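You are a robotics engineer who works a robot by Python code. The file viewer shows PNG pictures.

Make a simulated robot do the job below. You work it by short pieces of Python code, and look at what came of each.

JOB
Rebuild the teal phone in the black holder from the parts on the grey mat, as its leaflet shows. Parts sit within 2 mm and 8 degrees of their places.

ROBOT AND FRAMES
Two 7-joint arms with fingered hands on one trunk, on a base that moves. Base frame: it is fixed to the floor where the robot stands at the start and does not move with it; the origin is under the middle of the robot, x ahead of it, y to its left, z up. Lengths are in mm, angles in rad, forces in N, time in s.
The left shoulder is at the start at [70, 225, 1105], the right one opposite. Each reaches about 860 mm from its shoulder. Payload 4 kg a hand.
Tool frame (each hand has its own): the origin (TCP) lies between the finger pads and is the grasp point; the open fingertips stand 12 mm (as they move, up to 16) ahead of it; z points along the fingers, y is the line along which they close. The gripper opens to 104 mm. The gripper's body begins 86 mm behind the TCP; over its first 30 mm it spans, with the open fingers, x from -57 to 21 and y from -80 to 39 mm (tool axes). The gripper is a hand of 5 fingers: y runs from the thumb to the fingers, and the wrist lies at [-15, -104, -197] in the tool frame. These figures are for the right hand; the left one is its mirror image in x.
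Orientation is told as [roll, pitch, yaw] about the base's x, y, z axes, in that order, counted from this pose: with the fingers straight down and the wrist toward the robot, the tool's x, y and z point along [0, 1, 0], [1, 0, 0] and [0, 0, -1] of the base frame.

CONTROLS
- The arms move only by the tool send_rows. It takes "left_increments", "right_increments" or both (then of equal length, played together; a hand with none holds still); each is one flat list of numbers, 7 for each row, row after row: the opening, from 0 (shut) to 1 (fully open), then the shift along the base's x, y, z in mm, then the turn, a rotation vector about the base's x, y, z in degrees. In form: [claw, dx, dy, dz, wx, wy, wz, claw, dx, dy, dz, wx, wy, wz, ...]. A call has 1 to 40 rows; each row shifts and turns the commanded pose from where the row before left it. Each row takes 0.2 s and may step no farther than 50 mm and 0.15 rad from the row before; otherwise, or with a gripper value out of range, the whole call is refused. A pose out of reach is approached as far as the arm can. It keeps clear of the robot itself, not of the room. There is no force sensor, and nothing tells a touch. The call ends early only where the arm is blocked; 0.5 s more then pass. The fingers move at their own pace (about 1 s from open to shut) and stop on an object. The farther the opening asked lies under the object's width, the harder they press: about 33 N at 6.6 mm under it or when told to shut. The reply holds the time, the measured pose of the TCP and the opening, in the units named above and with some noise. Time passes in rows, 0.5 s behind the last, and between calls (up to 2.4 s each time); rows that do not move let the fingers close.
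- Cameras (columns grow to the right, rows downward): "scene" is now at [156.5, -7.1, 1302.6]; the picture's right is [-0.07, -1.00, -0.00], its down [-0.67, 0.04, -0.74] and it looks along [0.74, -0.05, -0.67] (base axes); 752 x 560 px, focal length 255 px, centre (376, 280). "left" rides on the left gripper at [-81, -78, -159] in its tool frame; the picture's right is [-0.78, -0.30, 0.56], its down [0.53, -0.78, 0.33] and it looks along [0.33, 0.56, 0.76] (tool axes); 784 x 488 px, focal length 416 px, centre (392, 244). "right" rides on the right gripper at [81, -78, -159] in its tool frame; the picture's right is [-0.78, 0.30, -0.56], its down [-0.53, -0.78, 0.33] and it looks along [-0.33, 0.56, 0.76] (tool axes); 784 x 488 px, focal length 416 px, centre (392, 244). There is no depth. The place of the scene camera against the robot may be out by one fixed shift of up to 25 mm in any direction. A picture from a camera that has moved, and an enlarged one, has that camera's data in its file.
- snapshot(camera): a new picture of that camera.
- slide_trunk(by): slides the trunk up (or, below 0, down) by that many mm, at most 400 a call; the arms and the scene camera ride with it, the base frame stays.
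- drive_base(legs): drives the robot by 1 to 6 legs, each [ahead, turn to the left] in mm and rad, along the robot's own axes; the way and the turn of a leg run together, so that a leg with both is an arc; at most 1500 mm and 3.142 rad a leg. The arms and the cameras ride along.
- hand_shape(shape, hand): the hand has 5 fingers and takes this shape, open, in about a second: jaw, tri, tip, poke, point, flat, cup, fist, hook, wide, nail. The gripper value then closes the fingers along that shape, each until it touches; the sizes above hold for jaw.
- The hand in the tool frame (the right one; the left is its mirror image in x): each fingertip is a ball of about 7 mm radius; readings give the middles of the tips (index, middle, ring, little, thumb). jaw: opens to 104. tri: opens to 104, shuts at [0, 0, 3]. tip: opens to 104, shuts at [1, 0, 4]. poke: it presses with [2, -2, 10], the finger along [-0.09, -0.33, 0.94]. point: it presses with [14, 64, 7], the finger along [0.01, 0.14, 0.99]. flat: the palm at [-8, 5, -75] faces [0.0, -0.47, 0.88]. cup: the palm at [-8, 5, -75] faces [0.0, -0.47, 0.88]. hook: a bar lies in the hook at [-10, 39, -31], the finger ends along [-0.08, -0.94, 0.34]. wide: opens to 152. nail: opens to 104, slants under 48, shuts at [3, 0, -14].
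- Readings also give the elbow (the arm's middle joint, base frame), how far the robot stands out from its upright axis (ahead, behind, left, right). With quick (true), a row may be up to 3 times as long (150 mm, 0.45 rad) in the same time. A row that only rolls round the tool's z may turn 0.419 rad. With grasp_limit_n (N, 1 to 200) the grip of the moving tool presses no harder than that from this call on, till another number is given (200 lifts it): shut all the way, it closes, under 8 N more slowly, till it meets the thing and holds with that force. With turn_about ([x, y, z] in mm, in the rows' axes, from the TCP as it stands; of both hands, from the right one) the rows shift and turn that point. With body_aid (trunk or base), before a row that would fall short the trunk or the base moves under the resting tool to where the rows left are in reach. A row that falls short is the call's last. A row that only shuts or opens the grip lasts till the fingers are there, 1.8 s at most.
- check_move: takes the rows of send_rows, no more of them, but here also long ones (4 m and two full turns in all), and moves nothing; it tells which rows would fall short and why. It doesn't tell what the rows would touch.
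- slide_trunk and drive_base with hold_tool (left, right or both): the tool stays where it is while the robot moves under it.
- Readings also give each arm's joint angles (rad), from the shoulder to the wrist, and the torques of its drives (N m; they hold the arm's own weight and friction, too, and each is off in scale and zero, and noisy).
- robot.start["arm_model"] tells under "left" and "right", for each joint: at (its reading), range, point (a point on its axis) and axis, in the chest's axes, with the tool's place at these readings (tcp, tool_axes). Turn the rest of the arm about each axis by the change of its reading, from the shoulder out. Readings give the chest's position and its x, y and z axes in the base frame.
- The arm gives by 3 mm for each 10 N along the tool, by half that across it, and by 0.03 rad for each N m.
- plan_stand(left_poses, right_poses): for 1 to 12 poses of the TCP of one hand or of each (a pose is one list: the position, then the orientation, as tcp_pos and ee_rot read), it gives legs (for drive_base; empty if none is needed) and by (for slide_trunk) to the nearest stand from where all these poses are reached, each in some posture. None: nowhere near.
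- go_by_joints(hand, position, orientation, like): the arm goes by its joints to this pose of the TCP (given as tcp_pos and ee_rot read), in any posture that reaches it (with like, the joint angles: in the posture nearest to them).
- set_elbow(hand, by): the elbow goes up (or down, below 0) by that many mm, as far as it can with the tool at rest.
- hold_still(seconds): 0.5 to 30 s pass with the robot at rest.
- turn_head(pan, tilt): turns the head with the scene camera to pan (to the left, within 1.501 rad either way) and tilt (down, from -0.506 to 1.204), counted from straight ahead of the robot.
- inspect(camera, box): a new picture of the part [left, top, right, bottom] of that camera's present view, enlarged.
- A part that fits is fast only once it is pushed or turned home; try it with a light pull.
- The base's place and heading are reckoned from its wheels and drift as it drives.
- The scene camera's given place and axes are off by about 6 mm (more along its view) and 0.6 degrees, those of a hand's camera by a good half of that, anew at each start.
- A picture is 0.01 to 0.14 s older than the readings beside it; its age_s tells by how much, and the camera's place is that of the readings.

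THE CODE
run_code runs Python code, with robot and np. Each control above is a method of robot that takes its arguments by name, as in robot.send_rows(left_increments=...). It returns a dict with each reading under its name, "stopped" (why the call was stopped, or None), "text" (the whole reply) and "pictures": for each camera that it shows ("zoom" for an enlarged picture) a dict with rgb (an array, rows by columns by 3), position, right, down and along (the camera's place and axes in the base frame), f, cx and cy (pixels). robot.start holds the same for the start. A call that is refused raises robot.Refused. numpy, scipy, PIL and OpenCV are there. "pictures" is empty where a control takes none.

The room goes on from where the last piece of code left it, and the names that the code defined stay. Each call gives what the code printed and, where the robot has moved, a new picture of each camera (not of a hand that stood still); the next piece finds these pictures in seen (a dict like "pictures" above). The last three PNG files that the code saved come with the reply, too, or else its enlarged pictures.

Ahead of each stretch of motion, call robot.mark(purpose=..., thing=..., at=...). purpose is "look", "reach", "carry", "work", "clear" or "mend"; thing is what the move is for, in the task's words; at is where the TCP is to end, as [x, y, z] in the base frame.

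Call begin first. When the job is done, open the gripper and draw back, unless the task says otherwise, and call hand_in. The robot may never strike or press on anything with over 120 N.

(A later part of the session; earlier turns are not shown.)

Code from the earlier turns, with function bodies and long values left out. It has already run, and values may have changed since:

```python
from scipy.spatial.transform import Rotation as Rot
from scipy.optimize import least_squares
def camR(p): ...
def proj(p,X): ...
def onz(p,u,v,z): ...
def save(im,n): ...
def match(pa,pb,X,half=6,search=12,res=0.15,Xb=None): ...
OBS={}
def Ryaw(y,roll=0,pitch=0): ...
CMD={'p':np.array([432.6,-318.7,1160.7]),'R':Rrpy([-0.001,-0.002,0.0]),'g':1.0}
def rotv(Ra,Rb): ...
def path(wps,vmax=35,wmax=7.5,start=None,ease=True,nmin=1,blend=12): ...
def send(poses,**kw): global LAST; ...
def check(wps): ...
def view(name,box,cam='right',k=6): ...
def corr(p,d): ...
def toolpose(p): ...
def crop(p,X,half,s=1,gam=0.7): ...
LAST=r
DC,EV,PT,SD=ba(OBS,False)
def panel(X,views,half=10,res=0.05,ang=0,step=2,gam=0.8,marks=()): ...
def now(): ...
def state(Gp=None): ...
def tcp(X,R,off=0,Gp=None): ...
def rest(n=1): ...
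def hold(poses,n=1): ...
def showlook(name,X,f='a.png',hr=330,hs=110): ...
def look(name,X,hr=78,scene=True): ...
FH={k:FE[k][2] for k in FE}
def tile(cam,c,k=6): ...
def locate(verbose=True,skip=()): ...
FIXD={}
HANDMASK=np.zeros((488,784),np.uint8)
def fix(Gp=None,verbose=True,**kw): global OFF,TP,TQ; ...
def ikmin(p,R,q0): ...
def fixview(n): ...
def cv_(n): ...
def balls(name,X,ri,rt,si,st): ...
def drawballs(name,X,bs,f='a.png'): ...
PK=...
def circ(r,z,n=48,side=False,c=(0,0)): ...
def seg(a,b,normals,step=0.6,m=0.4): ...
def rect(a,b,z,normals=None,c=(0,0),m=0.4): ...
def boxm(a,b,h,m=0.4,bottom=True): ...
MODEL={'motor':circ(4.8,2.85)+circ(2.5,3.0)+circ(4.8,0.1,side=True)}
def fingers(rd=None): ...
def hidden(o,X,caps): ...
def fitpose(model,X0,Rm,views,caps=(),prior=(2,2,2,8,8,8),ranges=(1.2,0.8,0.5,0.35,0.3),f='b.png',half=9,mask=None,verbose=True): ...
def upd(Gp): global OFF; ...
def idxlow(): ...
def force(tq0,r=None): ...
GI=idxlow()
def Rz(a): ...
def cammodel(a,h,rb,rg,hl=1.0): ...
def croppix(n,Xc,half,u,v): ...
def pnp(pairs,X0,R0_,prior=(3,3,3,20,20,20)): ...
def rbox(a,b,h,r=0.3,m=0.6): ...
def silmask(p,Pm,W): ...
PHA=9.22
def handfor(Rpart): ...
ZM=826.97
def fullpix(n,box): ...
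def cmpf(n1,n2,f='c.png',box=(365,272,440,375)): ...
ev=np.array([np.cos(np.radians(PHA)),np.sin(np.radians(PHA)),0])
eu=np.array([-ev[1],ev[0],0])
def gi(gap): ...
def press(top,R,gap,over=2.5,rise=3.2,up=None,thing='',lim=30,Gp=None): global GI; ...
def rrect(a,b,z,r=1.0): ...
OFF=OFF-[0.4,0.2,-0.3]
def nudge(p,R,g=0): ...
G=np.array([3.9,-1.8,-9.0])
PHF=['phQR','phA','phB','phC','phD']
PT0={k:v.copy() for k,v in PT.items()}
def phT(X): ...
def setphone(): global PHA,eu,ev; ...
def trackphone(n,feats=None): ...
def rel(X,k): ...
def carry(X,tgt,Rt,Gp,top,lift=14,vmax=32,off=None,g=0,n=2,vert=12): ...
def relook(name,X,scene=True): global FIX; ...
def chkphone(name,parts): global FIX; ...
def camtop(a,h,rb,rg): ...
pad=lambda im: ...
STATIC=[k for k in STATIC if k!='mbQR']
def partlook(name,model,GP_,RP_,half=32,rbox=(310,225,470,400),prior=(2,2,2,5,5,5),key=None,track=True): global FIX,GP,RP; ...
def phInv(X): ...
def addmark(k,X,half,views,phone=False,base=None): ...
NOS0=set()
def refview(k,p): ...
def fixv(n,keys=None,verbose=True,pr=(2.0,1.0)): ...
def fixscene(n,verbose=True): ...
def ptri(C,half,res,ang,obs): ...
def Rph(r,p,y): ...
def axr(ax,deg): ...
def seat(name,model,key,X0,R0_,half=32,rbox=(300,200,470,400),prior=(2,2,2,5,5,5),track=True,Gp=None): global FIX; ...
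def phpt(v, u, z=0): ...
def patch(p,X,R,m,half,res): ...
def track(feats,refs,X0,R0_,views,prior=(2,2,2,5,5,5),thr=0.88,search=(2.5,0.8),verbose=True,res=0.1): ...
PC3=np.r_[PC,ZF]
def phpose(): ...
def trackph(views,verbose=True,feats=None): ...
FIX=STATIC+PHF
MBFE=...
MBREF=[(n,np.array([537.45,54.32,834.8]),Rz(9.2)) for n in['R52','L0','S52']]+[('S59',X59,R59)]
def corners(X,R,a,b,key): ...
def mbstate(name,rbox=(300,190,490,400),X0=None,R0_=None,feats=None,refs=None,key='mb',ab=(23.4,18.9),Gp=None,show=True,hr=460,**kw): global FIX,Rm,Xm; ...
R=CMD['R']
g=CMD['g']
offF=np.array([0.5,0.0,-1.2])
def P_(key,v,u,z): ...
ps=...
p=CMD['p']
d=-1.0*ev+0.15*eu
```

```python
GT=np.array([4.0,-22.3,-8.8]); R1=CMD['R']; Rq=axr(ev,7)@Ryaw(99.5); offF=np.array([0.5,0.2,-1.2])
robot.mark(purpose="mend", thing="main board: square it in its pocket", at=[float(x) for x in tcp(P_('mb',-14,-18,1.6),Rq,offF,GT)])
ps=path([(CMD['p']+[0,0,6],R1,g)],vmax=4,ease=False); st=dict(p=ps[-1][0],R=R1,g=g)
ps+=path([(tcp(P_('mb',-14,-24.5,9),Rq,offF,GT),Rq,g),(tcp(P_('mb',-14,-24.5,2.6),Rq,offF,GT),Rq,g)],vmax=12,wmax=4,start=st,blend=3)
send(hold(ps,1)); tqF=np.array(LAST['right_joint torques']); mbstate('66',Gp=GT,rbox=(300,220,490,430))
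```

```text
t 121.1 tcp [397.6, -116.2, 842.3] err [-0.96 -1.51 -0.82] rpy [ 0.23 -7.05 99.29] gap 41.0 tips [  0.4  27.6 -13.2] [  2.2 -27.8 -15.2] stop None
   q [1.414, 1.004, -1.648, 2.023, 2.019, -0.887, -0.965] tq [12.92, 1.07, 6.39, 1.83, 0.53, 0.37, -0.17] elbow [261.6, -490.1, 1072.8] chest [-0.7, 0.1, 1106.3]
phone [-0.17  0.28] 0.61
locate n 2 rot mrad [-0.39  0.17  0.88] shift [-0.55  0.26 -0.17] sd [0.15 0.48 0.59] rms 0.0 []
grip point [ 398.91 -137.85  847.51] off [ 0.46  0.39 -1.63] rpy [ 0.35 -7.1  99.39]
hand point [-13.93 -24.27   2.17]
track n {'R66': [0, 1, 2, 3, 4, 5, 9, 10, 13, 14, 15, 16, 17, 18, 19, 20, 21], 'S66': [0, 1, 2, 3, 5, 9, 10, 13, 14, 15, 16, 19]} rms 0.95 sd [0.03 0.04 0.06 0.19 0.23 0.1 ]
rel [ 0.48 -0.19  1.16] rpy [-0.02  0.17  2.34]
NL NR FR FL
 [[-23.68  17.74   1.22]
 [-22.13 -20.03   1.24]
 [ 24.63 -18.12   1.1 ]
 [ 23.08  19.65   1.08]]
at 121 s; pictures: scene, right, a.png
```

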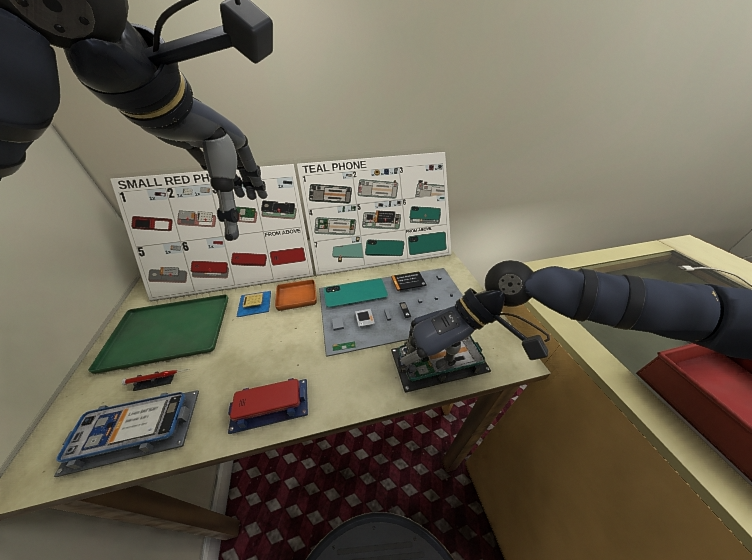

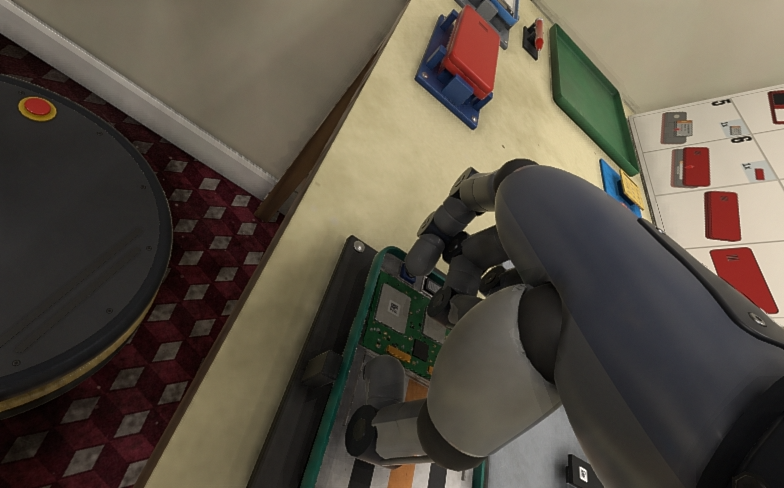

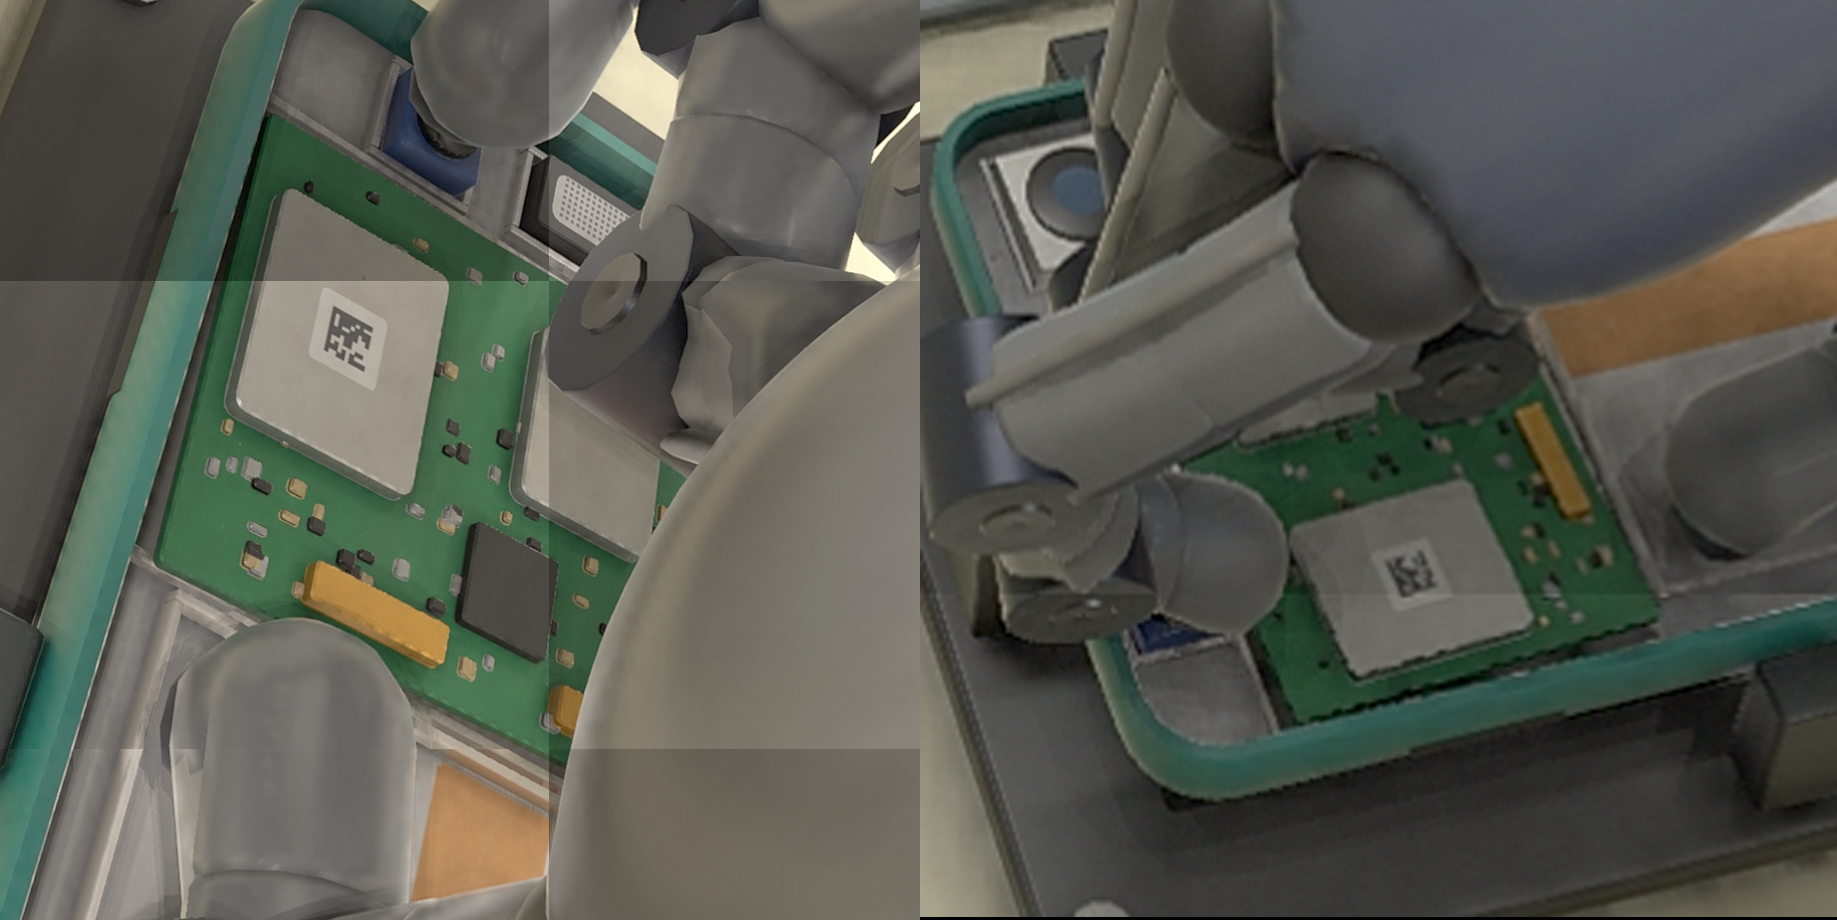

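```python
R=CMD['R']; X=upd(GT)
ps=path([(tcp(P_('mb',-14,-21.5,1.7),R,OFF,GT),R,g),(tcp(P_('mb',-15,-19.0,1.7),R,OFF,GT),R,g)],vmax=2.0,blend=1)
send(ps); mbstate('67',Gp=GT,rbox=(300,220,490,430)); print(force(tqF))
```

```text
t 122.2 tcp [396.5, -111.1, 841.8] err [-0.11 -1.42 -0.85] rpy [ 0.23 -7.05 99.29] gap 41.0 tips [  0.4  27.6 -13.2] [  2.2 -27.8 -15.2] stop None
   q [1.414, 0.991, -1.651, 2.03, 2.005, -0.876, -0.942] tq [12.99, 0.17, 6.38, 2.29, 0.34, 0.4, -0.08] elbow [264.1, -490.1, 1074.9] chest [-0.8, 0.1, 1106.4]
phone [-0.15  0.29] 0.58
locate: too few [('spotA', array([ 0.27, -0.22]), 0.9969907999038696)]
grip point [ 399.44 -138.12  847.68] off [ 2.95 -4.89 -0.99] rpy [ 0.33 -7.12 99.34]
hand point [-13.49 -24.64   2.34]
track n {'R67': [1, 5], 'S67': [0, 1, 2, 3, 4, 9, 10, 14, 15, 18, 19]} rms 2.45 sd [0.05 0.06 0.14 0.5  0.5  0.2 ]
rel [0.19 0.43 1.3 ] rpy [ 0.24 -0.34  0.46]
NL NR FR FL
 [[-23.36  19.14   1.24]
 [-23.06 -18.65   1.08]
 [ 23.74 -18.28   1.36]
 [ 23.43  19.52   1.51]]
[-0.2  -0.6   0.77]
at 122 s; pictures: scene, right, a.png
```

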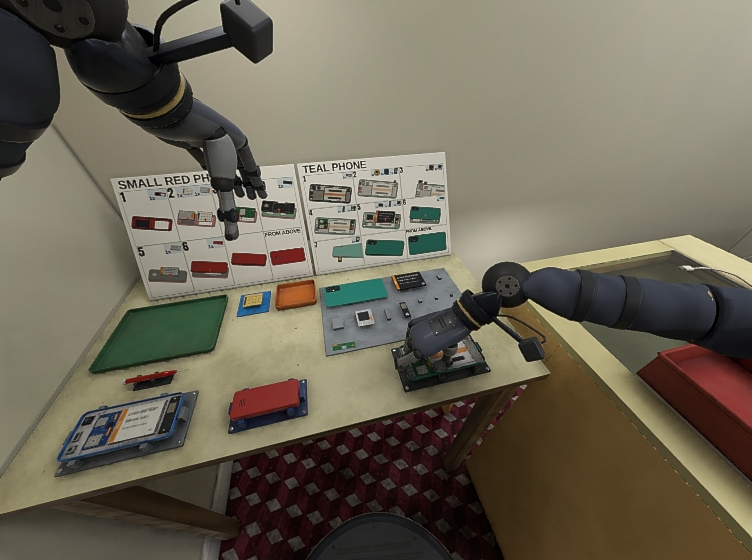

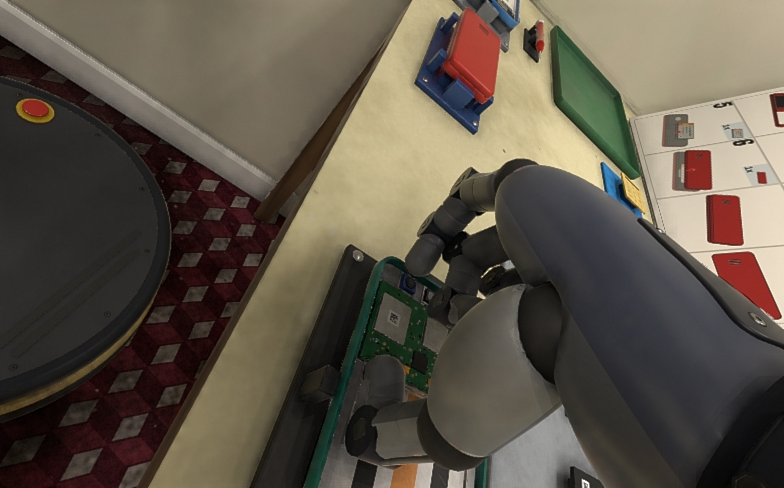

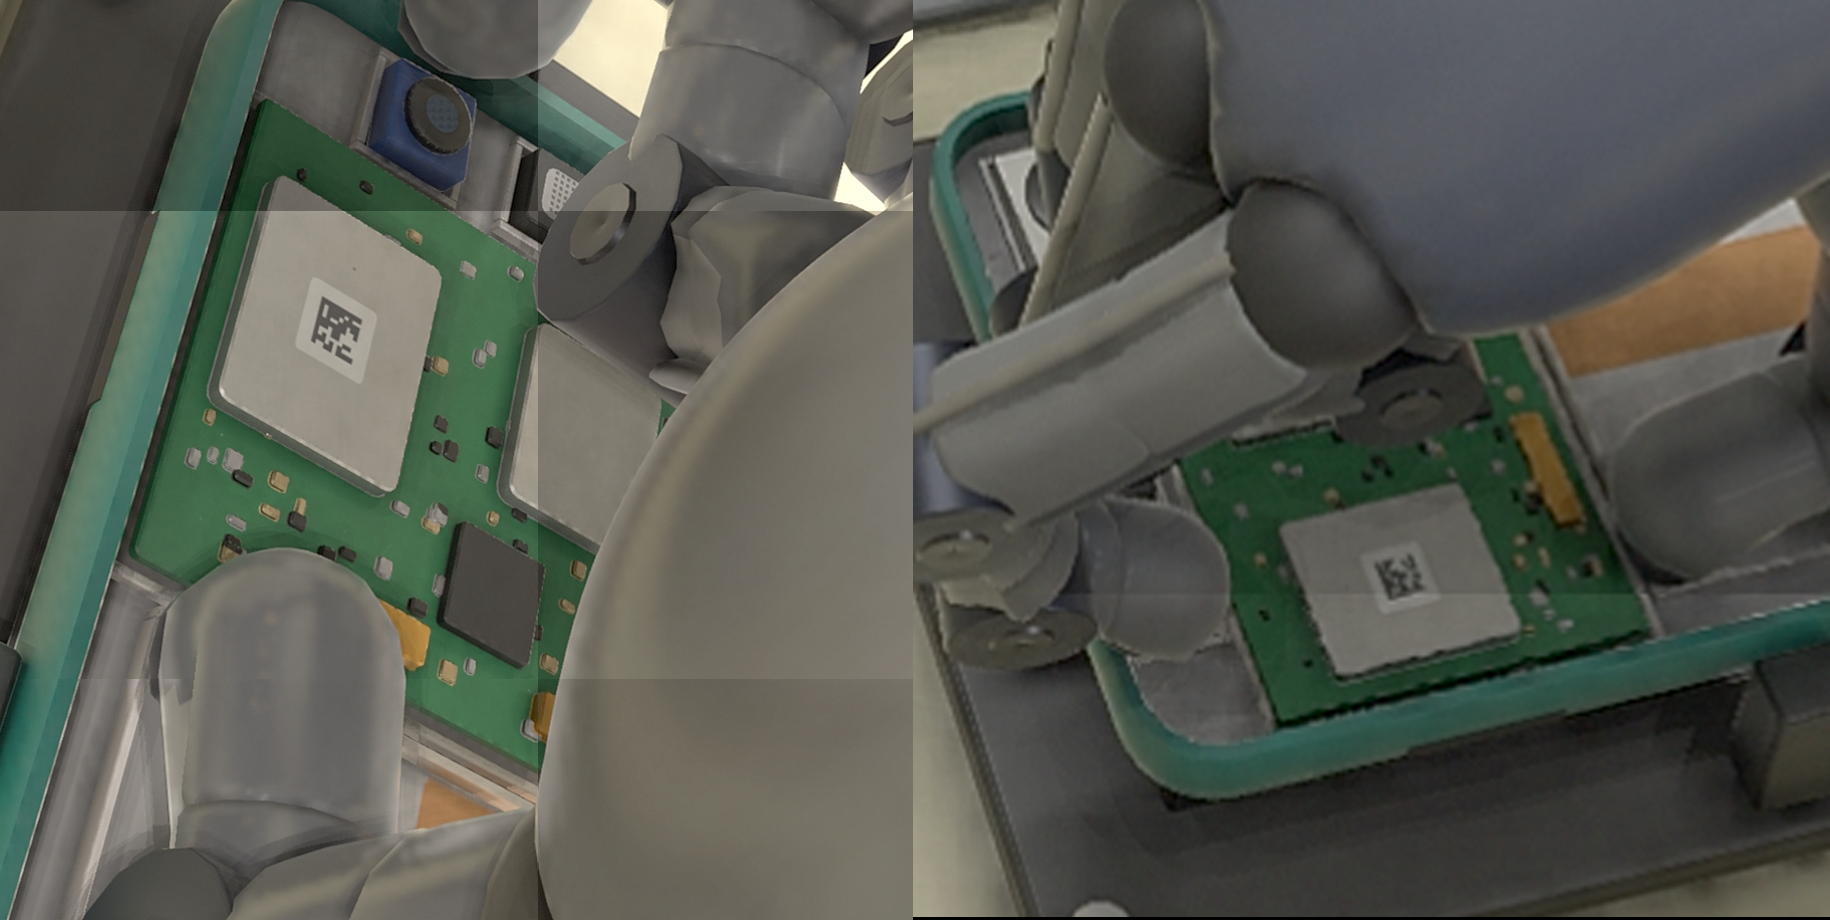

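```python
def addph(k,v,u,z,h,refs=('S0','R0','R1','R2'),phone=True):
    X=phpt(v,u,z); OBS[k]={}
    for n in refs:
        p=cv_(n); c=proj(p,X)[0]
        if 60<c[0]<p['rgb'].shape[1]-60 and 60<c[1]<p['rgb'].shape[0]-60: OBS[k][n]=c
    FH[k]=h
    if phone:
        PT0[k]=X; PT[k]=phT(X)
        if k not in PHF: PHF.append(k)
    else:
        PT[k]=X
        if k not in STATIC: STATIC.append(k)
save(np.vstack([np.hstack([panel(phpt(-41.5,u,3),[n],half=9,res=0.05,ang=9.22) for n in['S0','R0','R1','R2']]) for u in(30.5,-41)]),'a.png')
save(np.vstack([np.hstack([panel(phpt(v,u,5),[n],half=9,res=0.05,ang=9.22) for n in['S0','R0','R1','R2']]) for v,u in((-33.5,92.5),(-33.5,-60))]),'b.png')
```

```text
at 122 s; pictures: a.png, b.png
```

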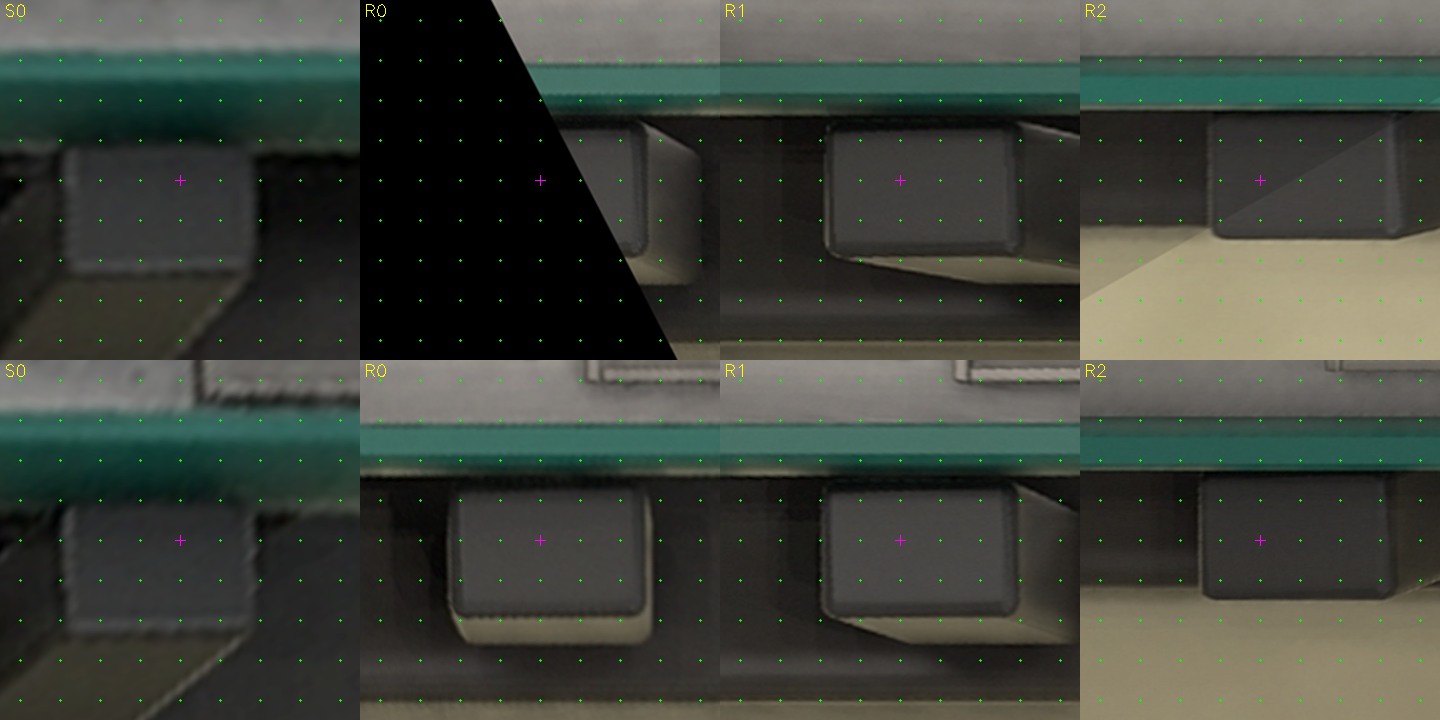

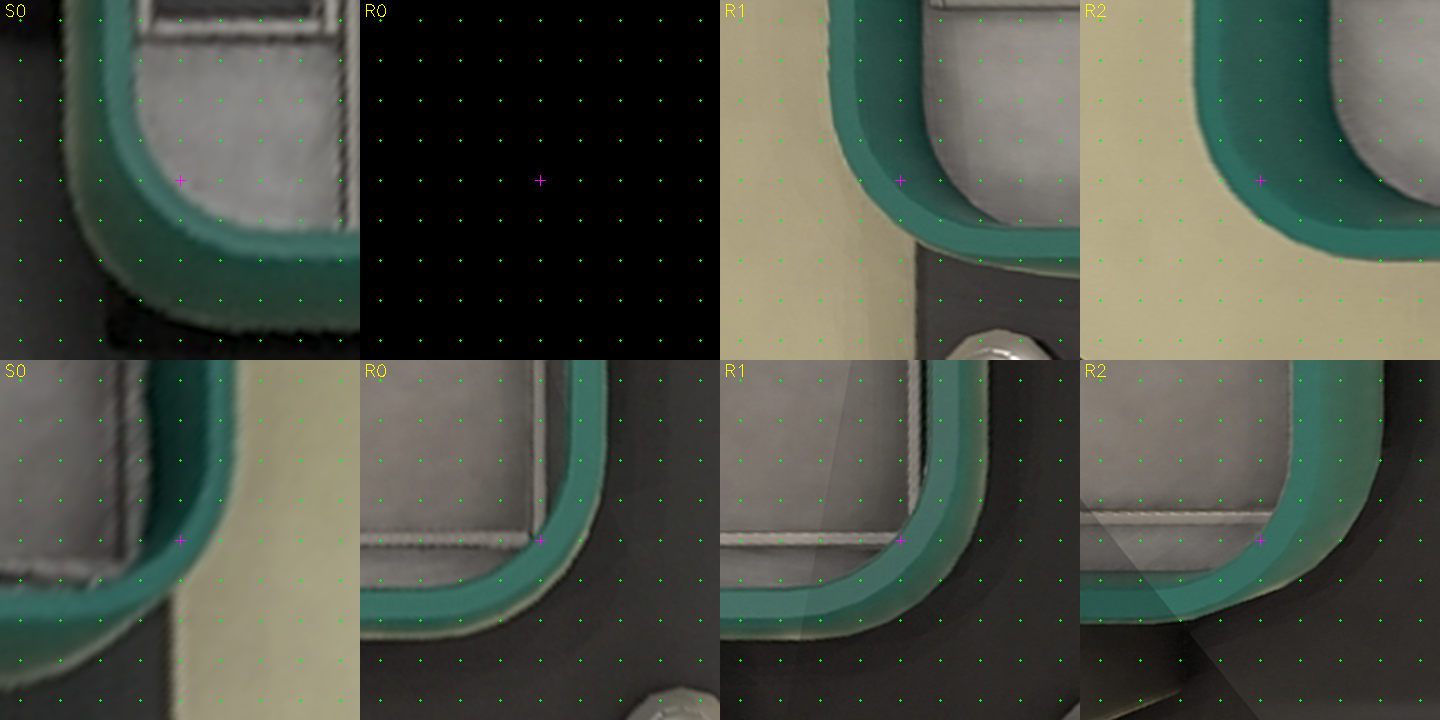

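```python
def loc(X): return Rz(9.22).T@(X-PC3)
X1,e=ptri(phpt(-41.5,30.5,3),9,0.05,9.22,{'S0':(161,272),'R1':(202,256),'R2':(227,239)}); print(loc(X1),e)
X2,e=ptri(phpt(-41.5,-41,3),9,0.05,9.22,{'S0':(160,273),'R0':(189,256),'R1':(200,256),'R2':(218,239)}); print(loc(X2),e)
z=(loc(X1)[2]+loc(X2)[2])/2
addph('post1',-43.8,loc(X1)[1]+2.5,z,3.5,('S0','R1','R2'),phone=False); addph('post2',-43.8,loc(X2)[1]+2.5,z,3.5,phone=False)
addph('phNL',-33.8,92.8,5,4); addph('phNR',-33.8,-59.8,5,4); addph('phFR',33.8,-59.8,5,4); addph('phFL',33.8,92.8,5,4)
addph('phE',-21.5,26,0,3); addph('phRb',-29.5,12,1.2,2.5)
def locate(verbose=True,skip=()):
    p0=robot.snapshot(camera='right')['pictures']['right']; pc=corr(p0,DC['right']); ob=[]
    for k in FIX:
        if k in skip: continue
        if (PT[k]-pc['position'])@pc['along']<50: continue
        c=proj(pc,PT[k])[0]
        if not(8<c[0]<776 and 8<c[1]<480): continue
        if HANDMASK[int(c[1]),int(c[0])]: continue
        t=corr(tile('right',c),DC['right']); d=PT[k]-pc['position']; d/=np.linalg.norm(d); cand=[]
        for n in OBS[k]:
            if n=='S0' and k in NOS0: continue
            q=cv_(n); e=PT[k]-q['position']; L=np.linalg.norm(e); cand.append((np.degrees(np.arccos(np.clip(d@e/L,-1,1)))+L/q['f']*100,n))
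        for _,n in sorted(cand)[:2]:
            q=cv_(n); m=match(q,t,onz(q,*OBS[k][n],PT[k][2]),min(FH[k],5),3,0.1,Xb=PT[k])
            if m and m[2]>(0.8 if k.startswith('scr') else 0.88):
                ob.append((k,(m[1]-[t['cx'],t['cy']])/t['f'],m[2])); break
    def d_of(x):
        P,Q=toolpose(p0); c0=P+Q@G; dR=Rot.from_rotvec(x[:3]*1e-3).as_matrix(); R=camR(pc)
        pos=c0+dR@(pc['position']-c0)+x[3:]; return np.r_[Rot.from_matrix(R.T@dR@R).as_rotvec(),R.T@(pos-pc['position'])]
    if not ob: print('locate: NO MARKS'); FIXD.update(d=np.zeros(6),x=np.zeros(6),p0=p0,ob=ob); return np.zeros(6)
    Xs=np.array([PT[k] for k,_,_ in ob]); U=np.array([u for _,u,_ in ob]); L=np.linalg.norm(Xs-pc['position'],axis=1)[:,None]
    sg=np.array([0.2 if k[:4] in('post','phNL','phNR','phFL','phFR') else 0.14 if k[:3]=='scr' else 0.08 for k,_,_ in ob])[:,None]
    def res(x):
        q=corr(pc,d_of(x)); e=((proj(q,Xs)-[q['cx'],q['cy']])/q['f']-U)*L
        return np.r_[(e/sg).ravel(),x[:3]/2.0,x[3:]/1.0]
    s=least_squares(res,np.zeros(6),loss='soft_l1'); sd=np.sqrt(np.diag(np.linalg.inv(s.jac.T@s.jac)))
    e=s.fun[:-6].reshape(-1,2)*sg
    if verbose: print('locate',[k for k,_,_ in ob],'shift',s.x[3:],'sd',sd[3:],'rms',np.sqrt((e**2).mean()).round(2),[(ob[i][0],e[i].round(2).tolist()) for i in range(len(ob)) if np.abs(e[i]).max()>0.25])
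    FIXD.update(d=d_of(s.x),x=s.x,p0=p0,ob=ob); return s.x
mbstate('67',Gp=GT,rbox=(300,220,490,430),show=False); save(panel(PK['mb']+[0,0,1.2],['R67','S67'],half=(30,26),res=0.08,ang=PHA,gam=0.6,marks=[(24.25,19.6)]),'a.png')
```

```text
[-45.02  30.43   0.36] [0.08, 0.15, 0.12]
[-45.05 -41.45   0.3 ] [0.08, 0.08, 0.08, 0.1]
phone [-0.16  0.29] 0.57
locate ['spotA', 'scrNL', 'phNL'] shift [0.26 0.37 0.24] sd [0.21 0.5  0.58] rms 0.11 []
grip point [ 396.77 -132.29  847.39] off [ 0.28  0.94 -1.27] rpy [ 0.26 -7.04 99.4 ]
hand point [-15.13 -18.43   2.05]
track n {'R67': [0, 1, 2, 3, 4, 5, 10, 14, 15, 16, 17, 19, 21], 'S67': [0, 1, 2, 3, 4, 9, 10, 14, 15, 18, 19]} rms 0.78 sd [0.03 0.04 0.07 0.24 0.27 0.13]
rel [0.27 0.36 1.19] rpy [-0.01  0.16  0.25]
NL NR FR FL
 [[-23.22  19.16   1.25]
 [-23.05 -18.64   1.26]
 [ 23.75 -18.44   1.13]
 [ 23.58  19.36   1.12]]
at 122 s; pictures: a.png
```

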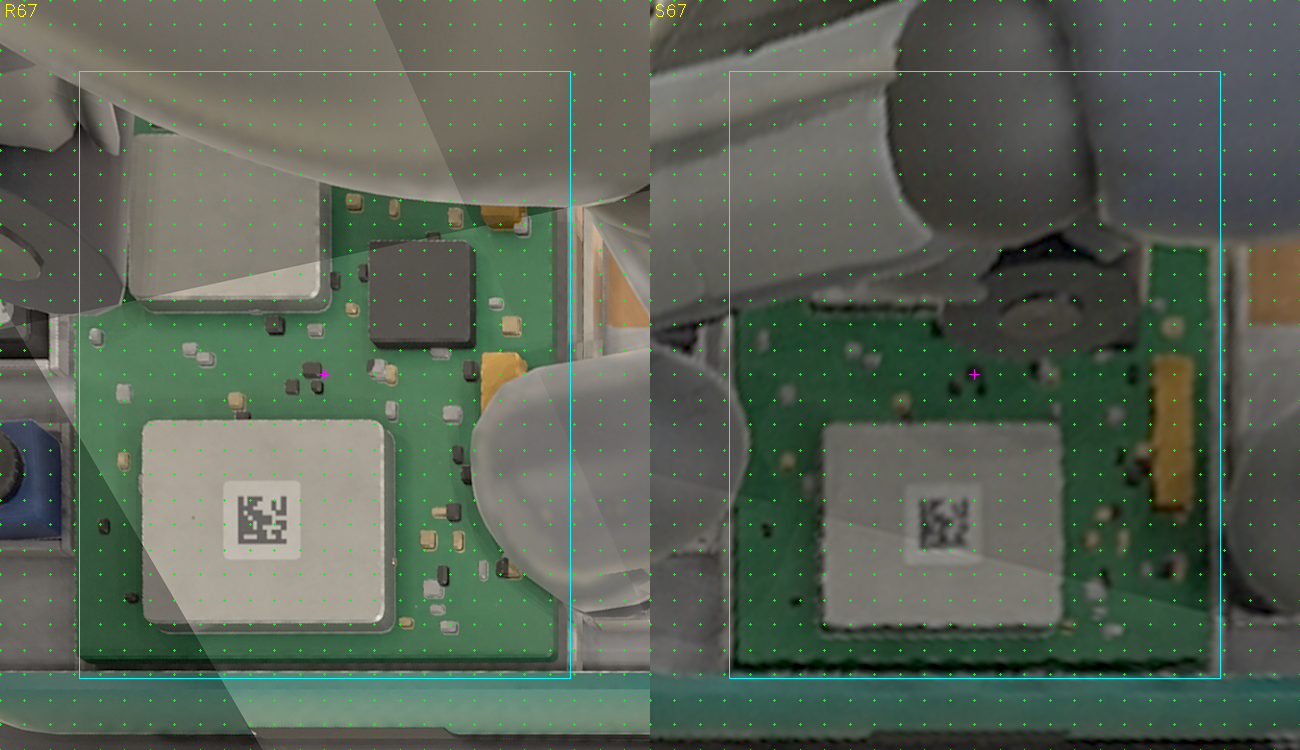

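```python
GL=np.array([4.5,-25.3,-8.8]); R=CMD['R']; upd(GL); offF=np.array([0.5,0.4,-1.3])
robot.mark(purpose="work", thing="press home: main board", at=[float(x) for x in tcp(P_('mb',0,0,0),R,offF,GL)])
ps=[(CMD['p']-0.8*eu+[0,0,2.0],R,g),(CMD['p']-0.8*eu+[0,0,5.5],R,g)]; st=dict(p=ps[-1][0],R=R,g=g)
ps+=path([(tcp(P_('mb',-0.5,0.5,7.5),R,offF,GL),R,g),(tcp(P_('mb',-0.5,0.5,4.8),R,offF,GL),R,g)],vmax=10,blend=1.5,start=st)
ps+=[(tcp(P_('mb',-0.5,u,z),R,offF,GL),R,g) for u,z in((0.4,3.2),(0.1,1.6),(-0.2,0.0))]
send(ps,grasp_limit_n=30); mbstate('68',Gp=GL,rbox=(300,250,490,460)); print(force(tqF))
```

```text
t 124.8 tcp [408.8, -86.6, 842.2] err [ 1.1  -0.94  1.21] rpy [ 0.17 -6.93 99.29] gap 40.9 tips [  0.4  27.6 -13.2] [  1.4 -27.7 -14.6] stop None
   q [1.45, 0.908, -1.677, 1.988, 2.002, -0.85, -0.899] tq [12.86, -0.08, 4.87, 1.92, 0.08, 0.18, -0.1] elbow [286.1, -474.4, 1072.9] chest [-0.3, 0.3, 1103.5]
phone [-0.12  0.24] 0.61
locate ['spotA', 'phC', 'phNL', 'phE'] shift [0.5  1.45 0.56] sd [0.16 0.13 0.35] rms 0.07 []
grip point [ 408.64 -111.45  847.29] off [1.05 0.78 0.65] rpy [ 0.09 -6.9  99.36]
hand point [0.12 0.14 1.95]
track n {'R68': [0, 1, 2, 3, 4, 6, 8, 9, 13, 14, 15, 18, 19], 'S68': [0, 1, 2, 3, 4, 6, 7, 8, 9, 13, 14, 15, 19]} rms 0.53 sd [0.03 0.03 0.06 0.18 0.2  0.07]
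rel [-0.01  0.04 -0.06] rpy [0.06 0.28 0.14]
NL NR FR FL
 [[-23.46  18.88   0.08]
 [-23.36 -18.92   0.04]
 [ 23.44 -18.8   -0.2 ]
 [ 23.34  19.    -0.15]]
[-0.15 -0.73  4.2 ]
at 125 s; pictures: scene, right, a.png
```

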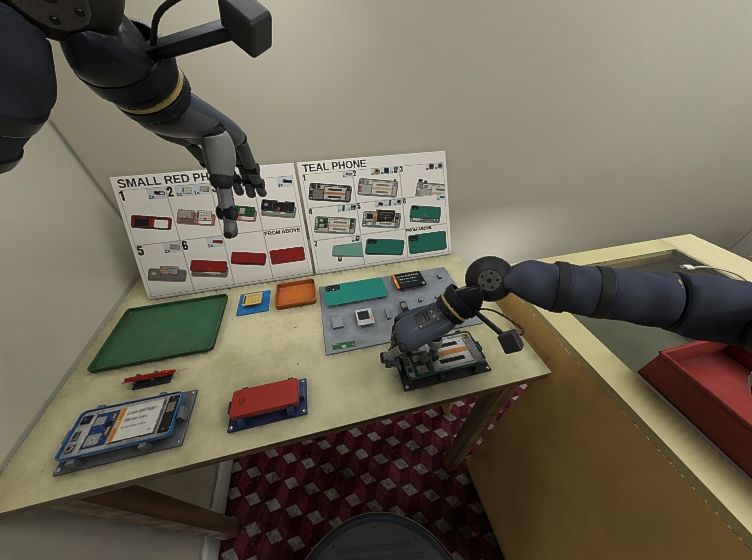

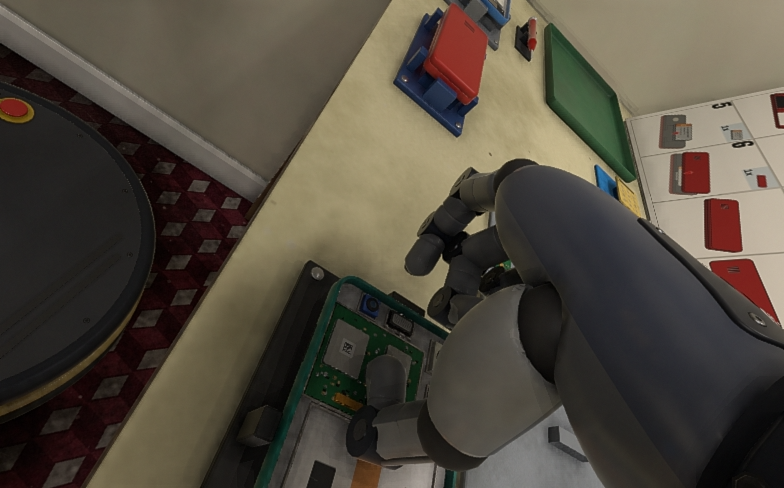

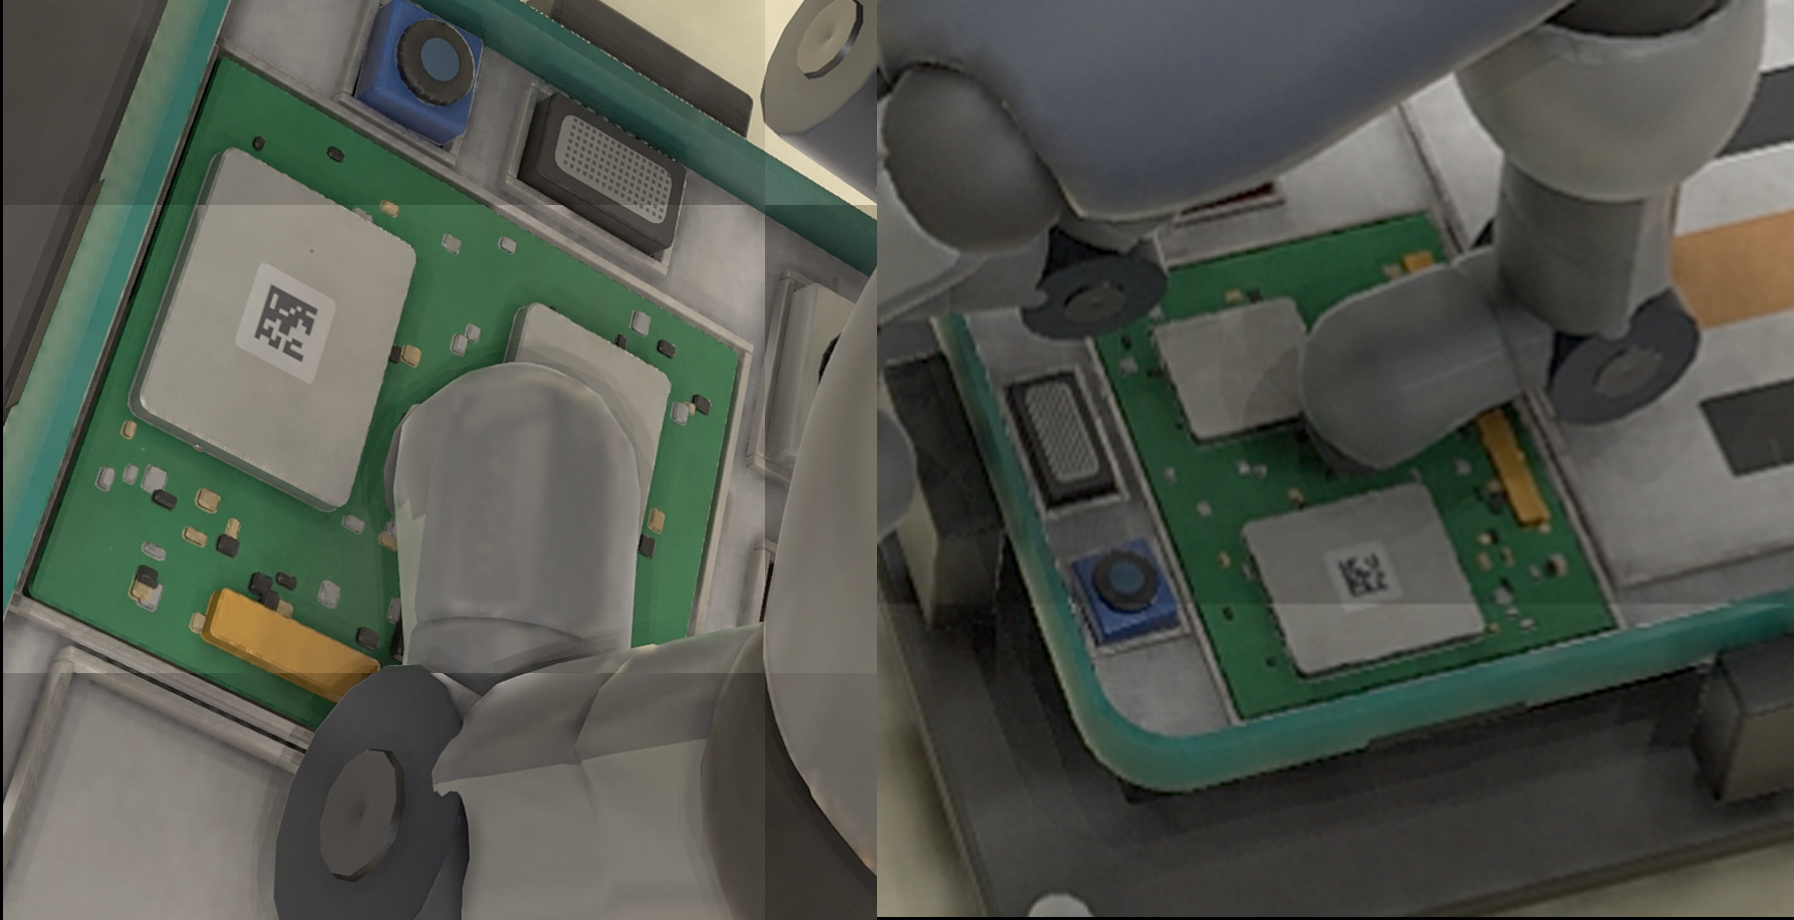

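```python
SB=np.array([474.0,41.7,ZM]); Rs=Ryaw(6.5); off9=np.array([-0.4,-1.8,-0.5]); R=CMD['R']; g1=16/104
robot.mark(purpose="reach", thing="sub-board", at=[float(x) for x in tcp(SB,Rs,off9)])
ps=path([(CMD['p']+[0,0,10],R,g)],vmax=6,ease=False); st=dict(p=ps[-1][0],R=R,g=g)
Ra=Rot.from_rotvec(rotv(R,Rs)*0.08).as_matrix()@R
wps=[(CMD['p']+[3,10,24],Ra,g),(tcp(SB+[0,0,30],Rs,off9),Rs,g1),(tcp(SB+[0,0,6],Rs,off9),Rs,g1)]
print(check([ps[-1]]+wps))
ps+=path(wps,vmax=34,start=st,blend=9)
send(hold(ps,2)); FIX=STATIC+PHF
X=fix(); print(X-SB); view('R69',[310,225,470,400]); fixview('R69')
save(crop(cv_('R69'),SB,450,1,0.7)[0],'a.png')
```

```text
every row is in reach
right fingertips at the last pose, as now bent (base frame): [[503.0, 43.0, 837.0], [475.0, 30.0, 870.0], [473.0, 13.0, 879.0], [473.0, 1.0, 884.0], [449.0, 37.0, 838.0]]
t 129.3 tcp [475.8, 38.7, 823.0] err [-0.83 -1.13 -1.47] rpy [ 0.   -0.06  6.36] gap 15.6 tips [  2.9  15.5 -13.1] [  3.8 -15.7 -15.2] stop None
   q [1.454, 0.272, -1.723, 1.943, 0.747, -1.473, 1.655] tq [16.31, -0.22, 6.48, 1.9, -0.89, -0.18, -0.15] elbow [389.1, -295.9, 1061.1] chest [0.1, 0.4, 1103.4]
locate ['spot1', 'spot2', 'spot7', 'subL', 'covL', 'covR', 'spotA', 'spotB', 'spotC'] shift [ 0.4  -1.13 -0.57] sd [0.06 0.04 0.14] rms 0.03 []
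grip point [473.47  41.85 831.58] off [-0.93 -1.65 -1.89] rpy [ 0.02 -0.1   6.43]
[-0.53  0.15  4.61]
at 129 s; pictures: scene, right, a.png
```

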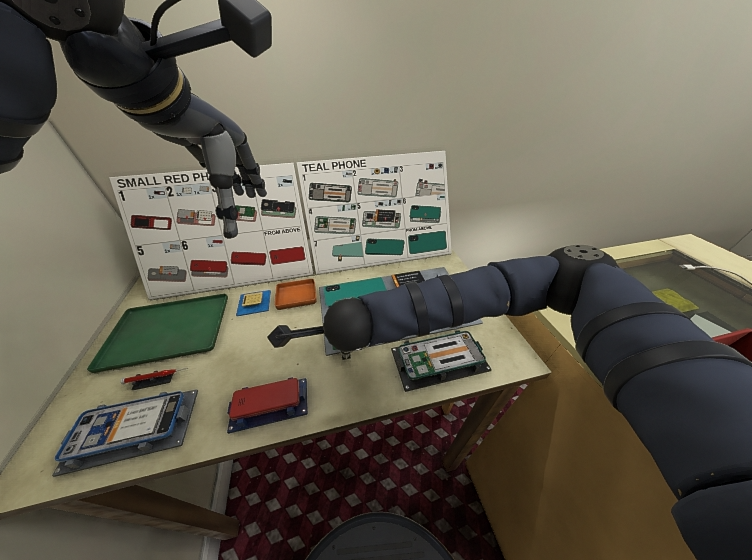

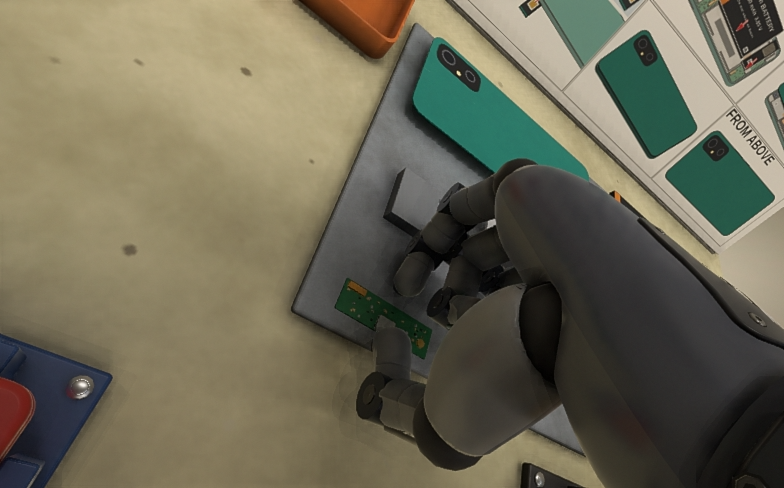

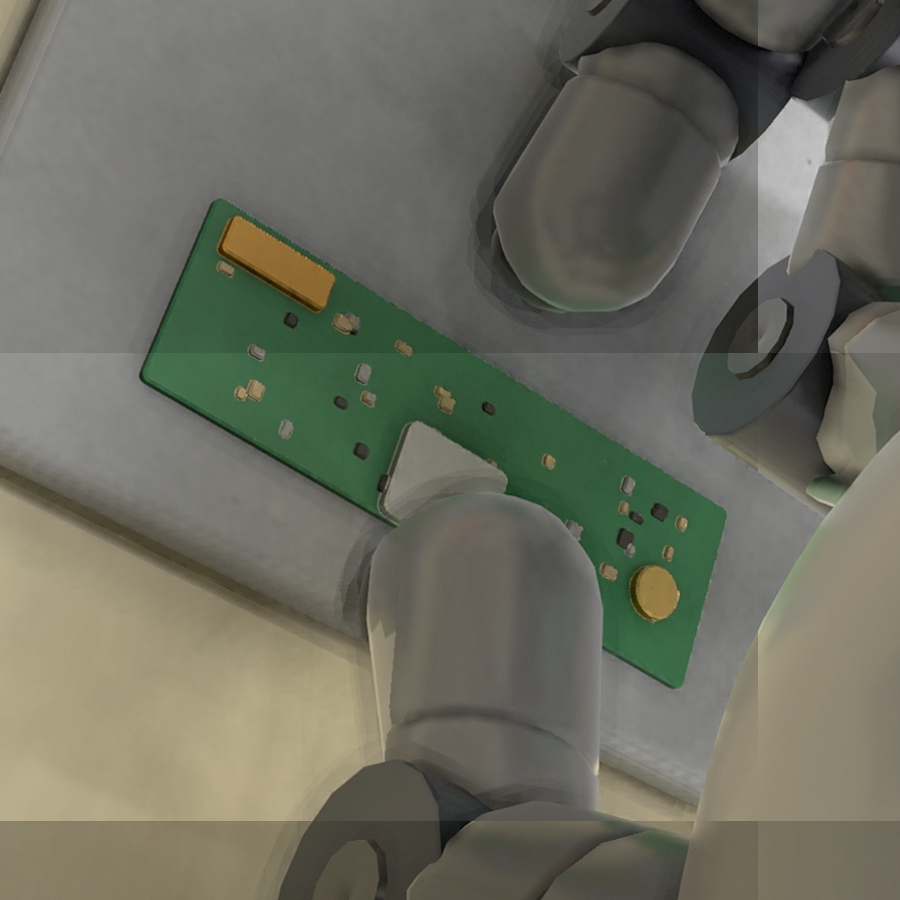

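```python
FIX=STATIC; view('S69',[345,280,510,400],'scene'); fixscene('S69'); trackph(['S69']); FIX=STATIC+PHF
X_,R_=track(MBFE,MBREF,PK['mb'],Rz(PHA),['S69'],prior=(0.05,0.05,2,3,3,1)); print('main board',rel(X_,'mb'),Rot.from_matrix(Rz(PHA).T@R_).as_euler('xyz',degrees=True))
MODEL['sub']=rect(24.3,7.4,0.85)+rect(4.4,3.6,1.6,c=(0.1,-3.6),m=0.8)+circ(1.9,1.6,20,c=(19.56,-1.9))+rect(4.55,1.6,1.6,c=(-18.45,5.1),m=0.5)
SBX,SBR=fitpose(MODEL['sub'],SB,Rz(-83.5),['R69','L0','S0','R1'],(),prior=(1,1,1,1,1,3),half=28,f=None)
SBFE=[((x,y,z),h) for x,y,z,h in[(-22.5,5,1.5,1.8),(-14.2,4.8,1.5,1.9),(-16.5,-4,1.1,2),(-8.6,0.6,1.1,2.2),(-13,-5,1.1,1.8),(-4,-0.3,1.6,1.8),(4.2,-0.3,1.6,1.8),(-2,3.2,1.1,1.8),(16,2.2,1.1,2.4),(13.8,-2.6,1.1,2.2),(19.6,-1.9,1.6,2.6),(19.6,3.6,1.1,2),(7.7,3,1.1,1.6)]]
SBREF=[(n,SBX,SBR) for n in['R69','L0','S0','R1','R2']]
X=upd(G); R=CMD['R']; g=CMD['g']
send(hold(path([(tcp(np.r_[SBX[:2],ZM-0.25]+[0.2,0,0],R,OFF),R,g)],vmax=2.5),1))
STATIC=[k for k in STATIC if not k.startswith('sub')]; FIX=STATIC+PHF
X=fix(); print(X-SB)
```

```text
S69 marks ['spot8', 'spot9', 'post1', 'post2'] x [-0.19  0.21  0.98  0.1  -0.11  0.36] rms 0.33
track n {'S69': [0, 1, 2, 3, 4, 5, 6, 7, 8, 9, 10, 11, 12, 13, 14, 15, 16, 17, 18, 19, 20, 21, 23, 24]} rms 0.43 sd [0.03 0.03 0.   0.   0.   0.03]
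phone [0.02 0.18] 0.5
track n {'S69': [0, 1, 2, 3, 4, 5, 6, 7, 8, 9, 10, 11, 12, 13, 14, 15, 16, 17, 20, 21]} rms 0.7 sd [0.05 0.03 0.11 0.35 0.29 0.13]
main board [-0.01 -0.03 -0.18] [0.39 0.11 0.29]
fit [474.    41.74 826.77] rpy [  1.17  -0.16 -83.51] moved [-0.    0.04 -0.2  -0.03 -1.18 -0.01] sd [0.02 0.02 0.03 0.09 0.25 0.06] n [204, 240, 240, 240]
t 130.2 tcp [476.1, 39.5, 818.2] err [-1.26 -0.22 -1.41] rpy [ 0.   -0.06  6.36] gap 15.6 tips [  2.9  15.5 -13.1] [  3.8 -15.7 -15.2] stop None
   q [1.447, 0.272, -1.728, 1.937, 0.738, -1.468, 1.655] tq [15.8, -1.34, 6.04, 1.5, -0.95, -0.17, -0.09] elbow [389.9, -296.0, 1063.8] chest [-0.0, 0.4, 1103.4]
locate ['spot1', 'spot2', 'spot7', 'covL', 'covR', 'spotA', 'spotB', 'spotC'] shift [-0.51 -0.52  0.18] sd [0.07 0.05 0.2 ] rms 0.04 []
grip point [473.87  42.01 827.58] off [-1.26 -1.38 -1.03] rpy [ 0.02 -0.07  6.43]
[-0.13  0.31  0.61]
at 130 s; pictures: scene, right, 1551_zoom.png, 1552_zoom.png, 1553_zoom.png
```

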